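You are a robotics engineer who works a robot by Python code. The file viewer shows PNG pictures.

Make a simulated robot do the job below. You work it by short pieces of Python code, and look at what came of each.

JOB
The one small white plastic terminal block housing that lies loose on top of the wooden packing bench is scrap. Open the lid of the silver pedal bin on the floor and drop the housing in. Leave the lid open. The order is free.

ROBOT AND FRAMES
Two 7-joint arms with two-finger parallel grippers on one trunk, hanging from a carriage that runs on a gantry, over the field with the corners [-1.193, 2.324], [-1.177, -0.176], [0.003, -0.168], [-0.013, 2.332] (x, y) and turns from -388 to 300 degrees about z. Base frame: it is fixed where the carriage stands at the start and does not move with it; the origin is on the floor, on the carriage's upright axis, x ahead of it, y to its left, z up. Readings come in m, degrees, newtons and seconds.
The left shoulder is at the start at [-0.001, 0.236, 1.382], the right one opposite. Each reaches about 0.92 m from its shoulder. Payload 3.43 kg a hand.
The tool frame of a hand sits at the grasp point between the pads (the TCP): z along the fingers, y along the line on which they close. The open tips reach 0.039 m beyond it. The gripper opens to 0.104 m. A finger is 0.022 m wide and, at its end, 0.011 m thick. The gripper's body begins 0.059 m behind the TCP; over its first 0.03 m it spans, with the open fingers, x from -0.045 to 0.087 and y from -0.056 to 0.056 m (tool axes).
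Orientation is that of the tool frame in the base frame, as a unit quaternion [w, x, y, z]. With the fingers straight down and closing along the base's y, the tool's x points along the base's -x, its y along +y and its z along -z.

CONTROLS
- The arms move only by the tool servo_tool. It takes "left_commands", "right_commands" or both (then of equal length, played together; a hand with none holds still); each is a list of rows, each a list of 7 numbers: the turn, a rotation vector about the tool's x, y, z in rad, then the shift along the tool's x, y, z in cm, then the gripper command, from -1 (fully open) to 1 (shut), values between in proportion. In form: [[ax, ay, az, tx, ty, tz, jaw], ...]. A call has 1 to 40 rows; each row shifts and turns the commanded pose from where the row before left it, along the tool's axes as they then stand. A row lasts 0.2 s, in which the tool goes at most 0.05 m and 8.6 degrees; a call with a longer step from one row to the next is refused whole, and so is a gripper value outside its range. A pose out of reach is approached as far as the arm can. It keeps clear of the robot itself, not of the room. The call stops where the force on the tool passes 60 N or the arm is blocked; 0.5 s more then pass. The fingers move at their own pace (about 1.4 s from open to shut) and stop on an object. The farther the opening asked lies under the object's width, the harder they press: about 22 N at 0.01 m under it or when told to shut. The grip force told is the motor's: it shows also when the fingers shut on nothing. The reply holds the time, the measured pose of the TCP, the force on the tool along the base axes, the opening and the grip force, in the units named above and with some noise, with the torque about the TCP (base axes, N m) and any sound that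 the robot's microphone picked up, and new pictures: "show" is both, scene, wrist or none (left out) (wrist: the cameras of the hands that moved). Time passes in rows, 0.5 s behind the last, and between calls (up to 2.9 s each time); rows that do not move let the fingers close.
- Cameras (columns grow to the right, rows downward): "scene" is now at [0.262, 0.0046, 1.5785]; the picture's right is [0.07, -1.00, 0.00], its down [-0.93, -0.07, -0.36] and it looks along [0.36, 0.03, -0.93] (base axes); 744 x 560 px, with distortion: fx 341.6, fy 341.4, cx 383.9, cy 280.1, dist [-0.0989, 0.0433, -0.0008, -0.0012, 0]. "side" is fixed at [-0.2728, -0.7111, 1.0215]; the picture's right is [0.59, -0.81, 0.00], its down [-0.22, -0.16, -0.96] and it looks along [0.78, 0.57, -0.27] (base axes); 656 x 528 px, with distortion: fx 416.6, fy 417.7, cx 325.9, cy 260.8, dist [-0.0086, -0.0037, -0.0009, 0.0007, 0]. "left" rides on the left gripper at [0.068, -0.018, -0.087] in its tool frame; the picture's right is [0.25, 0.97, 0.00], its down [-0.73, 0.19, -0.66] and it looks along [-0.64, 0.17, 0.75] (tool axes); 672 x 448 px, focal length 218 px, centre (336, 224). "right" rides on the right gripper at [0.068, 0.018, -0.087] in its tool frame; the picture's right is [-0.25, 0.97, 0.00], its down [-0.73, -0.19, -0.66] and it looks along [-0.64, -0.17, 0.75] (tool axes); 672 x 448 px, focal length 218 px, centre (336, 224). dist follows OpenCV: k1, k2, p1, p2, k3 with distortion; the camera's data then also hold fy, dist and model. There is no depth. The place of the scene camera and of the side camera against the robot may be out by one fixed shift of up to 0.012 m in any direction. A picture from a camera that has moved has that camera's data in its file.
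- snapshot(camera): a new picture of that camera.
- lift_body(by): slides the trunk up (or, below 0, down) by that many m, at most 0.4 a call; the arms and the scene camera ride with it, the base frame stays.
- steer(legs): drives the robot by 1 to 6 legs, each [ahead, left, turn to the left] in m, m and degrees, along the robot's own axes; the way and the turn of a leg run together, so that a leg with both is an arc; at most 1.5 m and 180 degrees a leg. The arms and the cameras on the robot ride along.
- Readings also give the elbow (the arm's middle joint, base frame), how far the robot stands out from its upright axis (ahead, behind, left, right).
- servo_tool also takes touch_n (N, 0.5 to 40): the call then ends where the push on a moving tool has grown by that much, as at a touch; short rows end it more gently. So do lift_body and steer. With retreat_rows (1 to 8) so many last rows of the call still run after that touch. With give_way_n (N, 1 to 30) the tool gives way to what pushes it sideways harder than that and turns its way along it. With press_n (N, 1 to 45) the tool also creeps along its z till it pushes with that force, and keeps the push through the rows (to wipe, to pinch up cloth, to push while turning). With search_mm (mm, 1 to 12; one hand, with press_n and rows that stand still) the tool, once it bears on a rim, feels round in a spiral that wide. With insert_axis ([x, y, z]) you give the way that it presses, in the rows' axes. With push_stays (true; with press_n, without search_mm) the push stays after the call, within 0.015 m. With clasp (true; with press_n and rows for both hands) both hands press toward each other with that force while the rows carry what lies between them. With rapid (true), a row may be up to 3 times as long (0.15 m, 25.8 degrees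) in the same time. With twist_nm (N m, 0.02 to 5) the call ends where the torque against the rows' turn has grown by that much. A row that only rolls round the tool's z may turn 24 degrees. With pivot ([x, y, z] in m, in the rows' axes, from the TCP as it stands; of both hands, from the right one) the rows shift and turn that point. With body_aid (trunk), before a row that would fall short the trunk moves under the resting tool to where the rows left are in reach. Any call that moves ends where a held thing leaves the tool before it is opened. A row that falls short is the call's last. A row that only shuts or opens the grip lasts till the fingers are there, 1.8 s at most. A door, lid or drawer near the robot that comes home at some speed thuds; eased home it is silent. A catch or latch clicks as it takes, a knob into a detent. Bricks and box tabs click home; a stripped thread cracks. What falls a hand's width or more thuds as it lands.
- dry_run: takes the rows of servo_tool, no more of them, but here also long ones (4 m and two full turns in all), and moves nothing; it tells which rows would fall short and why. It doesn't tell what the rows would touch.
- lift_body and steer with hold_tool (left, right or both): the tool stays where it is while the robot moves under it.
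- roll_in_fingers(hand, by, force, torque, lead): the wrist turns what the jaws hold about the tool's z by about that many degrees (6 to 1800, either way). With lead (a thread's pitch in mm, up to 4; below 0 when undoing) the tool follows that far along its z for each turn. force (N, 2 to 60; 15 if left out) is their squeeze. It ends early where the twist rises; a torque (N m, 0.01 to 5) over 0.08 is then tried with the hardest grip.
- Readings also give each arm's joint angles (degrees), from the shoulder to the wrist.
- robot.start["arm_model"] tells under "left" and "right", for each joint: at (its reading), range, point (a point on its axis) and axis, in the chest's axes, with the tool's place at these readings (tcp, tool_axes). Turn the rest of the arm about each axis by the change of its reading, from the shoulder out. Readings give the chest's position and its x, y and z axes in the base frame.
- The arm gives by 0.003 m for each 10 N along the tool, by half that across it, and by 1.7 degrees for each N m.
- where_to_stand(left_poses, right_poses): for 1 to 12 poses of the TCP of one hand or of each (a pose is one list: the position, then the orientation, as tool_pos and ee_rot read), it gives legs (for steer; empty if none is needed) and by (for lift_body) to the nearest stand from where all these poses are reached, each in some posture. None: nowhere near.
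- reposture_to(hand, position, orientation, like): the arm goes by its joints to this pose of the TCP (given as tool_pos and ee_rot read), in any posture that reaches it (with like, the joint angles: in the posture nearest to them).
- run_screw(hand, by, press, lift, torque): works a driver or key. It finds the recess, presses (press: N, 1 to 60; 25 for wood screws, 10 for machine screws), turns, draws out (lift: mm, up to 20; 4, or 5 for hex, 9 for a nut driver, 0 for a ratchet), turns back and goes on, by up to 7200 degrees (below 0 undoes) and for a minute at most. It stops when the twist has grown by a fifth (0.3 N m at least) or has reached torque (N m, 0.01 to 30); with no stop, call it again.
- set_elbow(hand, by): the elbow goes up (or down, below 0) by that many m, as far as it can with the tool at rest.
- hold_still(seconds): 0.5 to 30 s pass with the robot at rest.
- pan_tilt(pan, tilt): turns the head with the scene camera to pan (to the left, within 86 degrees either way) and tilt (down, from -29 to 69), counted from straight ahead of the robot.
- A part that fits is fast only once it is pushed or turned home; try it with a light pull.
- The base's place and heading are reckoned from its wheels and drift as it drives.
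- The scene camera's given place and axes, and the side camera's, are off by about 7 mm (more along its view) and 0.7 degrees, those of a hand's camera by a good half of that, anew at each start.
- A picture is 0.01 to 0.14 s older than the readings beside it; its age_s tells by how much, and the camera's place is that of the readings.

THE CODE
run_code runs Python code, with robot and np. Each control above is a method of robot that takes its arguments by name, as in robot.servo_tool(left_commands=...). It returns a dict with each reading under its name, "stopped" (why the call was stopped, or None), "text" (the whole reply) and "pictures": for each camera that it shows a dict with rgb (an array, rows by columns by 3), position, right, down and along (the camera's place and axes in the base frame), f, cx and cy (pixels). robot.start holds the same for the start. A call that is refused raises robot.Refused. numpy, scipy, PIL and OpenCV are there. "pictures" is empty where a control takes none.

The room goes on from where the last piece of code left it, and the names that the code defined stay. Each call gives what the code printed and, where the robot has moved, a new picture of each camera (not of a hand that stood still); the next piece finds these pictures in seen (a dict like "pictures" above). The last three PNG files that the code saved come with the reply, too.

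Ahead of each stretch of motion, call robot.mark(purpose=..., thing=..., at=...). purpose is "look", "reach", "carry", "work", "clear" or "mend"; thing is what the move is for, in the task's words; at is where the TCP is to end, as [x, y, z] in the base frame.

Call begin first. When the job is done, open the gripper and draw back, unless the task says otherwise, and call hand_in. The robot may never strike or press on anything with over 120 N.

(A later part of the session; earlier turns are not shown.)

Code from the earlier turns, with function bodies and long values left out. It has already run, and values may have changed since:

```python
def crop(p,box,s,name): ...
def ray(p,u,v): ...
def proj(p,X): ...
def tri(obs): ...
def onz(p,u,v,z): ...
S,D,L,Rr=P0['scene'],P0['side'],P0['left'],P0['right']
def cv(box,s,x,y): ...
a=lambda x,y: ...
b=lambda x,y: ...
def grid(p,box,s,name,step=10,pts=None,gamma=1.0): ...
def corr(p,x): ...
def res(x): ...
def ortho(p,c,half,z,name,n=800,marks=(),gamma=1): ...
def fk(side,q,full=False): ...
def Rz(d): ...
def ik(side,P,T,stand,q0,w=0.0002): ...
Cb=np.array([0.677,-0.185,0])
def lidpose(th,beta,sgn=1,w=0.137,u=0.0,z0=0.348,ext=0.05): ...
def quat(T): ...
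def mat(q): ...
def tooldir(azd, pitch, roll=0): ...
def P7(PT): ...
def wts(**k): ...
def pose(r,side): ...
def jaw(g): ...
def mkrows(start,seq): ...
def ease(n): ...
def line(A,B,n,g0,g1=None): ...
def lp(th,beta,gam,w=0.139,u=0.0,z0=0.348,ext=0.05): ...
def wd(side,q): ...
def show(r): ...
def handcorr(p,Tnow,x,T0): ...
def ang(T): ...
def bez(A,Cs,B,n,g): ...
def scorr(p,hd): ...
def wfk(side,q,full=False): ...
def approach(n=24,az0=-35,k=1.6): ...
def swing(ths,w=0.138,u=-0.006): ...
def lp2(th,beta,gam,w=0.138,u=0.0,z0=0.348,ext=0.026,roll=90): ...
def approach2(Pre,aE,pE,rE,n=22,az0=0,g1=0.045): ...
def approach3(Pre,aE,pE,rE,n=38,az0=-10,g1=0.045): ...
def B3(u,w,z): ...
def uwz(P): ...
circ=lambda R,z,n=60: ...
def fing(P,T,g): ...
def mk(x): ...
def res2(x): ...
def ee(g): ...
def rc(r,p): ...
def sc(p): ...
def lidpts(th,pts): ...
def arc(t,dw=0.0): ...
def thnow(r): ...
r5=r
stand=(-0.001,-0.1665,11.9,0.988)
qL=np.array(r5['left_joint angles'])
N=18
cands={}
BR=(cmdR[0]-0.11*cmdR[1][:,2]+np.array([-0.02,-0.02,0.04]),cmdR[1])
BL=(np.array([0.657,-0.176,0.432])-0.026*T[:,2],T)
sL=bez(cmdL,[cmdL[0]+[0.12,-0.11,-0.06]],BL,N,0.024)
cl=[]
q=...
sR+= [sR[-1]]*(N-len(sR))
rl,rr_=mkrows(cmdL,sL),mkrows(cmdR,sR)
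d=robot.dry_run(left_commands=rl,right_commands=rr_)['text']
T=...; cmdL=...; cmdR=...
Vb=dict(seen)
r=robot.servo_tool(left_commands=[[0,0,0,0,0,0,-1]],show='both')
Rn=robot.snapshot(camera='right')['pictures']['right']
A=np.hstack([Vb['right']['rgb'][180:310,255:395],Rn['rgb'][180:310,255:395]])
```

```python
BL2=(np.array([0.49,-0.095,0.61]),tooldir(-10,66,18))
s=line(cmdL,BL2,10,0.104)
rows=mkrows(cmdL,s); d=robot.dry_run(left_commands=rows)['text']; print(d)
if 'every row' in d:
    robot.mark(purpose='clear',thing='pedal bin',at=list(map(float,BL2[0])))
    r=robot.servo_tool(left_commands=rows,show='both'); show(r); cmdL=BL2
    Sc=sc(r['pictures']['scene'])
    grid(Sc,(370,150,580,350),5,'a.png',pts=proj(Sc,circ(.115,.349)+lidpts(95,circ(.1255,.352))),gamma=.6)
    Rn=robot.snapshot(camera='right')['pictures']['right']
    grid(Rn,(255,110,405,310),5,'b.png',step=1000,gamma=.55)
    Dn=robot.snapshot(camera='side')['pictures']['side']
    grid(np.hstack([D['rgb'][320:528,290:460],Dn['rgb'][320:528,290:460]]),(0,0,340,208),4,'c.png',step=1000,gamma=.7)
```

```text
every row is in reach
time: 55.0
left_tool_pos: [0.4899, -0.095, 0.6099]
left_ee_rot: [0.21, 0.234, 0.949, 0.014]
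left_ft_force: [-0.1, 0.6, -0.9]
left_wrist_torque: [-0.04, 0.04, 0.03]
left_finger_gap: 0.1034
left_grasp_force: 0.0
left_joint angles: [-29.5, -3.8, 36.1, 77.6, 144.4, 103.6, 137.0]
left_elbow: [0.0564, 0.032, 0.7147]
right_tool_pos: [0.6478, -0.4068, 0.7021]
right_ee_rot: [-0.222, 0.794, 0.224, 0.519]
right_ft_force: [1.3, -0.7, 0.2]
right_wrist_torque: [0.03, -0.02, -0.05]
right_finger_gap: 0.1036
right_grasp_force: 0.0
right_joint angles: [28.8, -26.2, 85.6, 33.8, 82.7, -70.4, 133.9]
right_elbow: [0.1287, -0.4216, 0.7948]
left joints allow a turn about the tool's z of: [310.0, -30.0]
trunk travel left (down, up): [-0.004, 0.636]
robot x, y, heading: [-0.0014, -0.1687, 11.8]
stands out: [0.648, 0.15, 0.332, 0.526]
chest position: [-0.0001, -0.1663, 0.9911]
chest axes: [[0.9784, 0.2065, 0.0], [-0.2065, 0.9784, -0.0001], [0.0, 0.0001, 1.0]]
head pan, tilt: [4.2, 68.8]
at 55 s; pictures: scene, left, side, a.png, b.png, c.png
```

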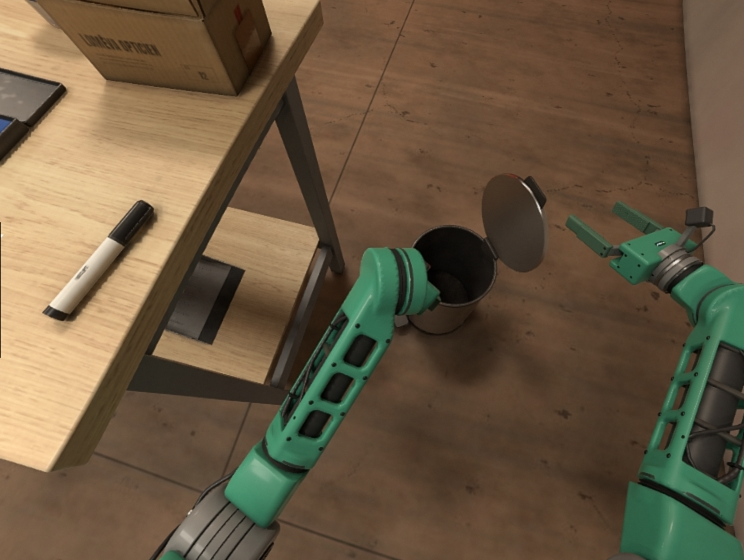

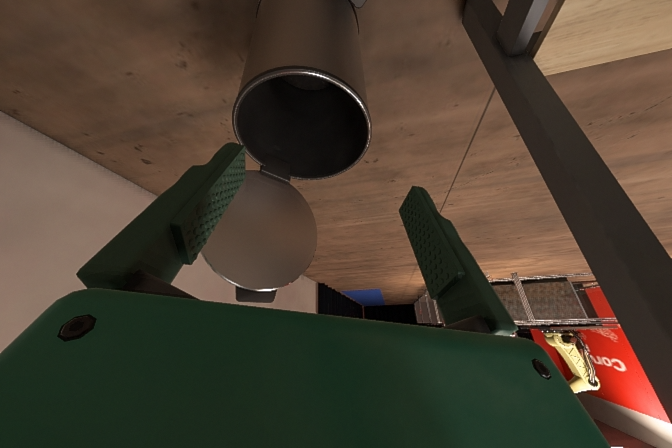

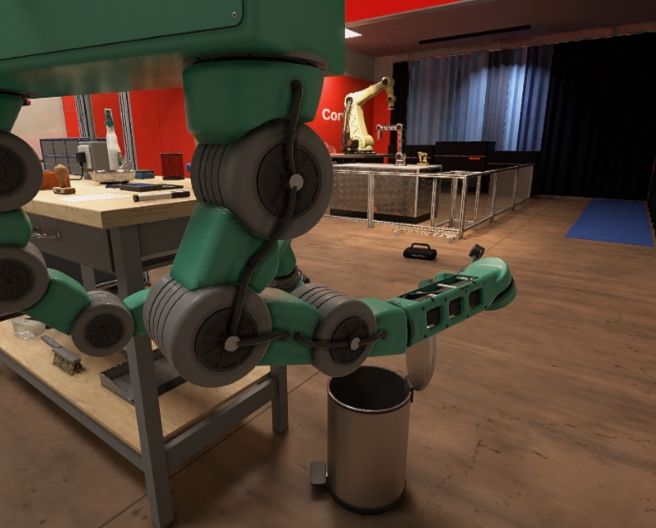

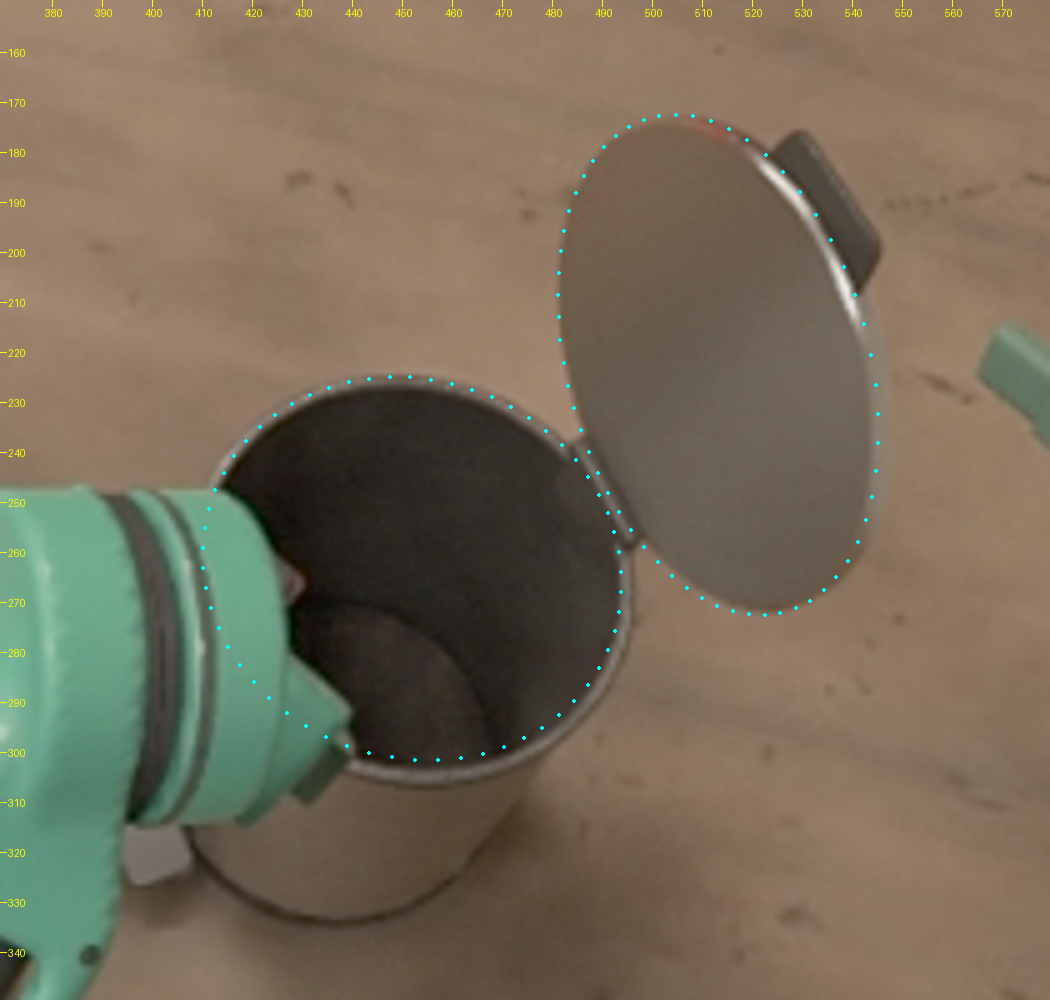

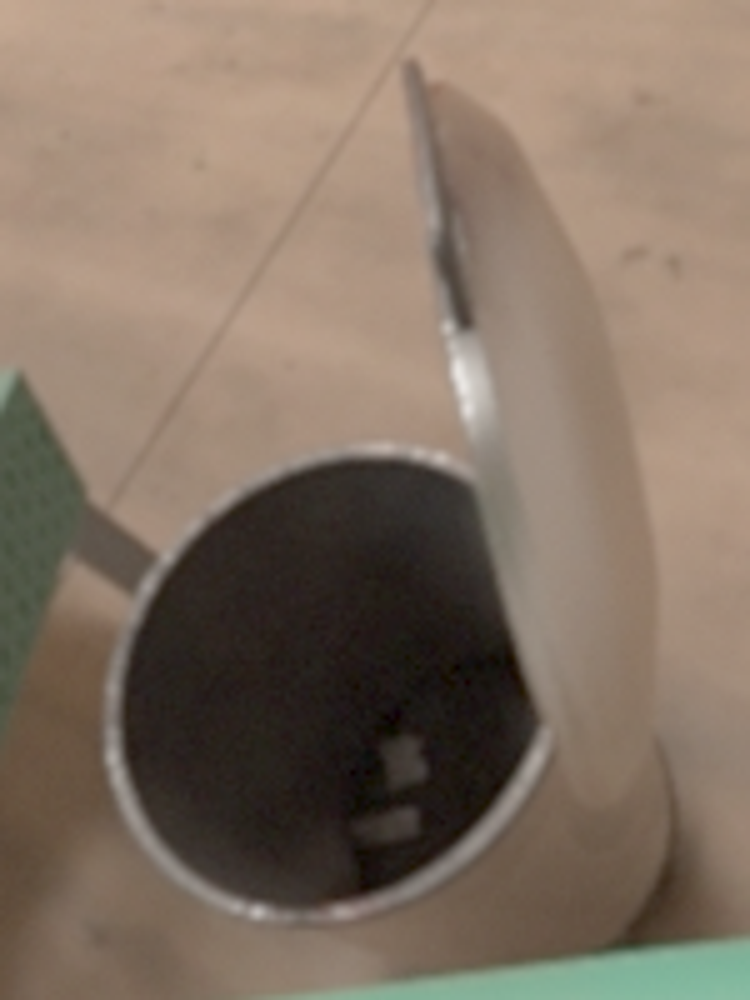

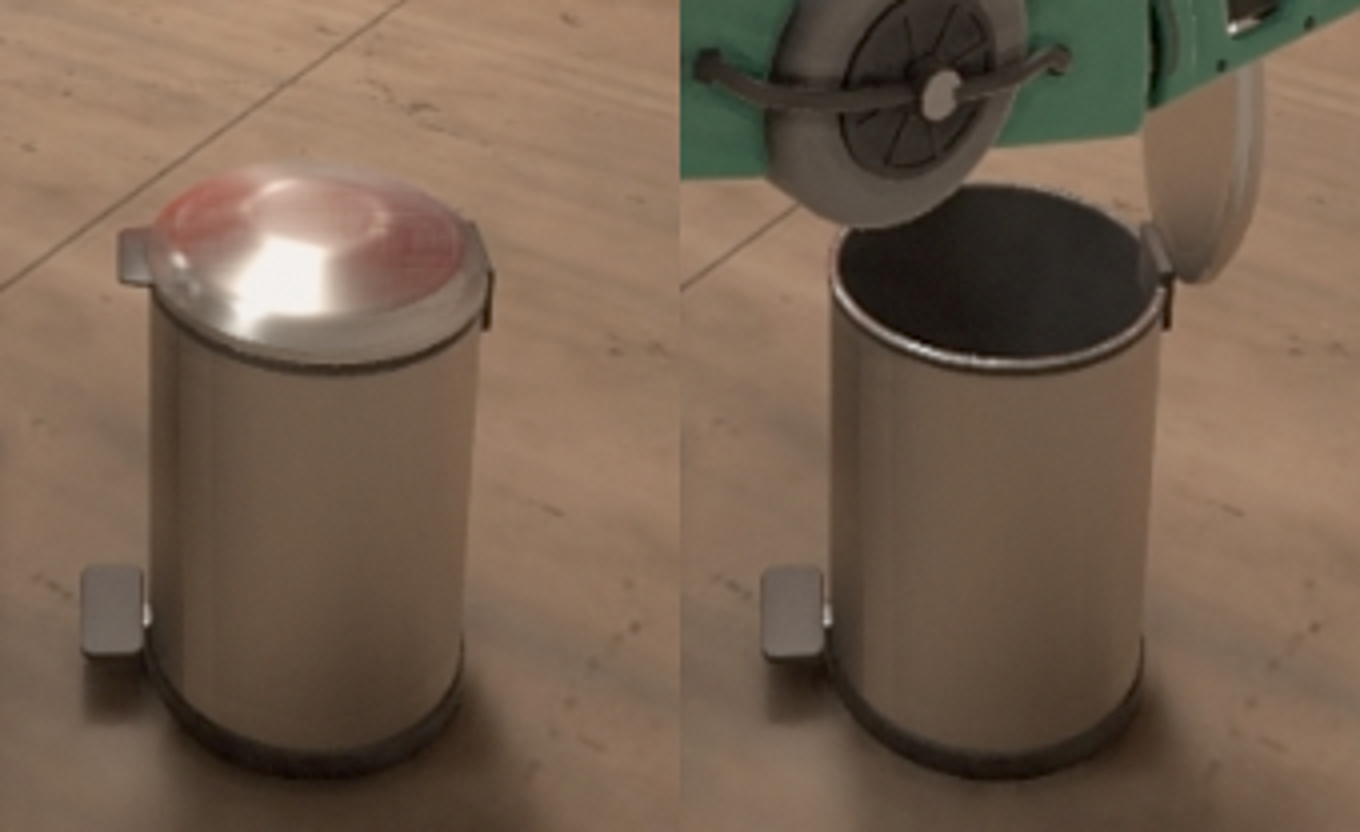

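Request:
hand_in()

```text
Handed in.
```

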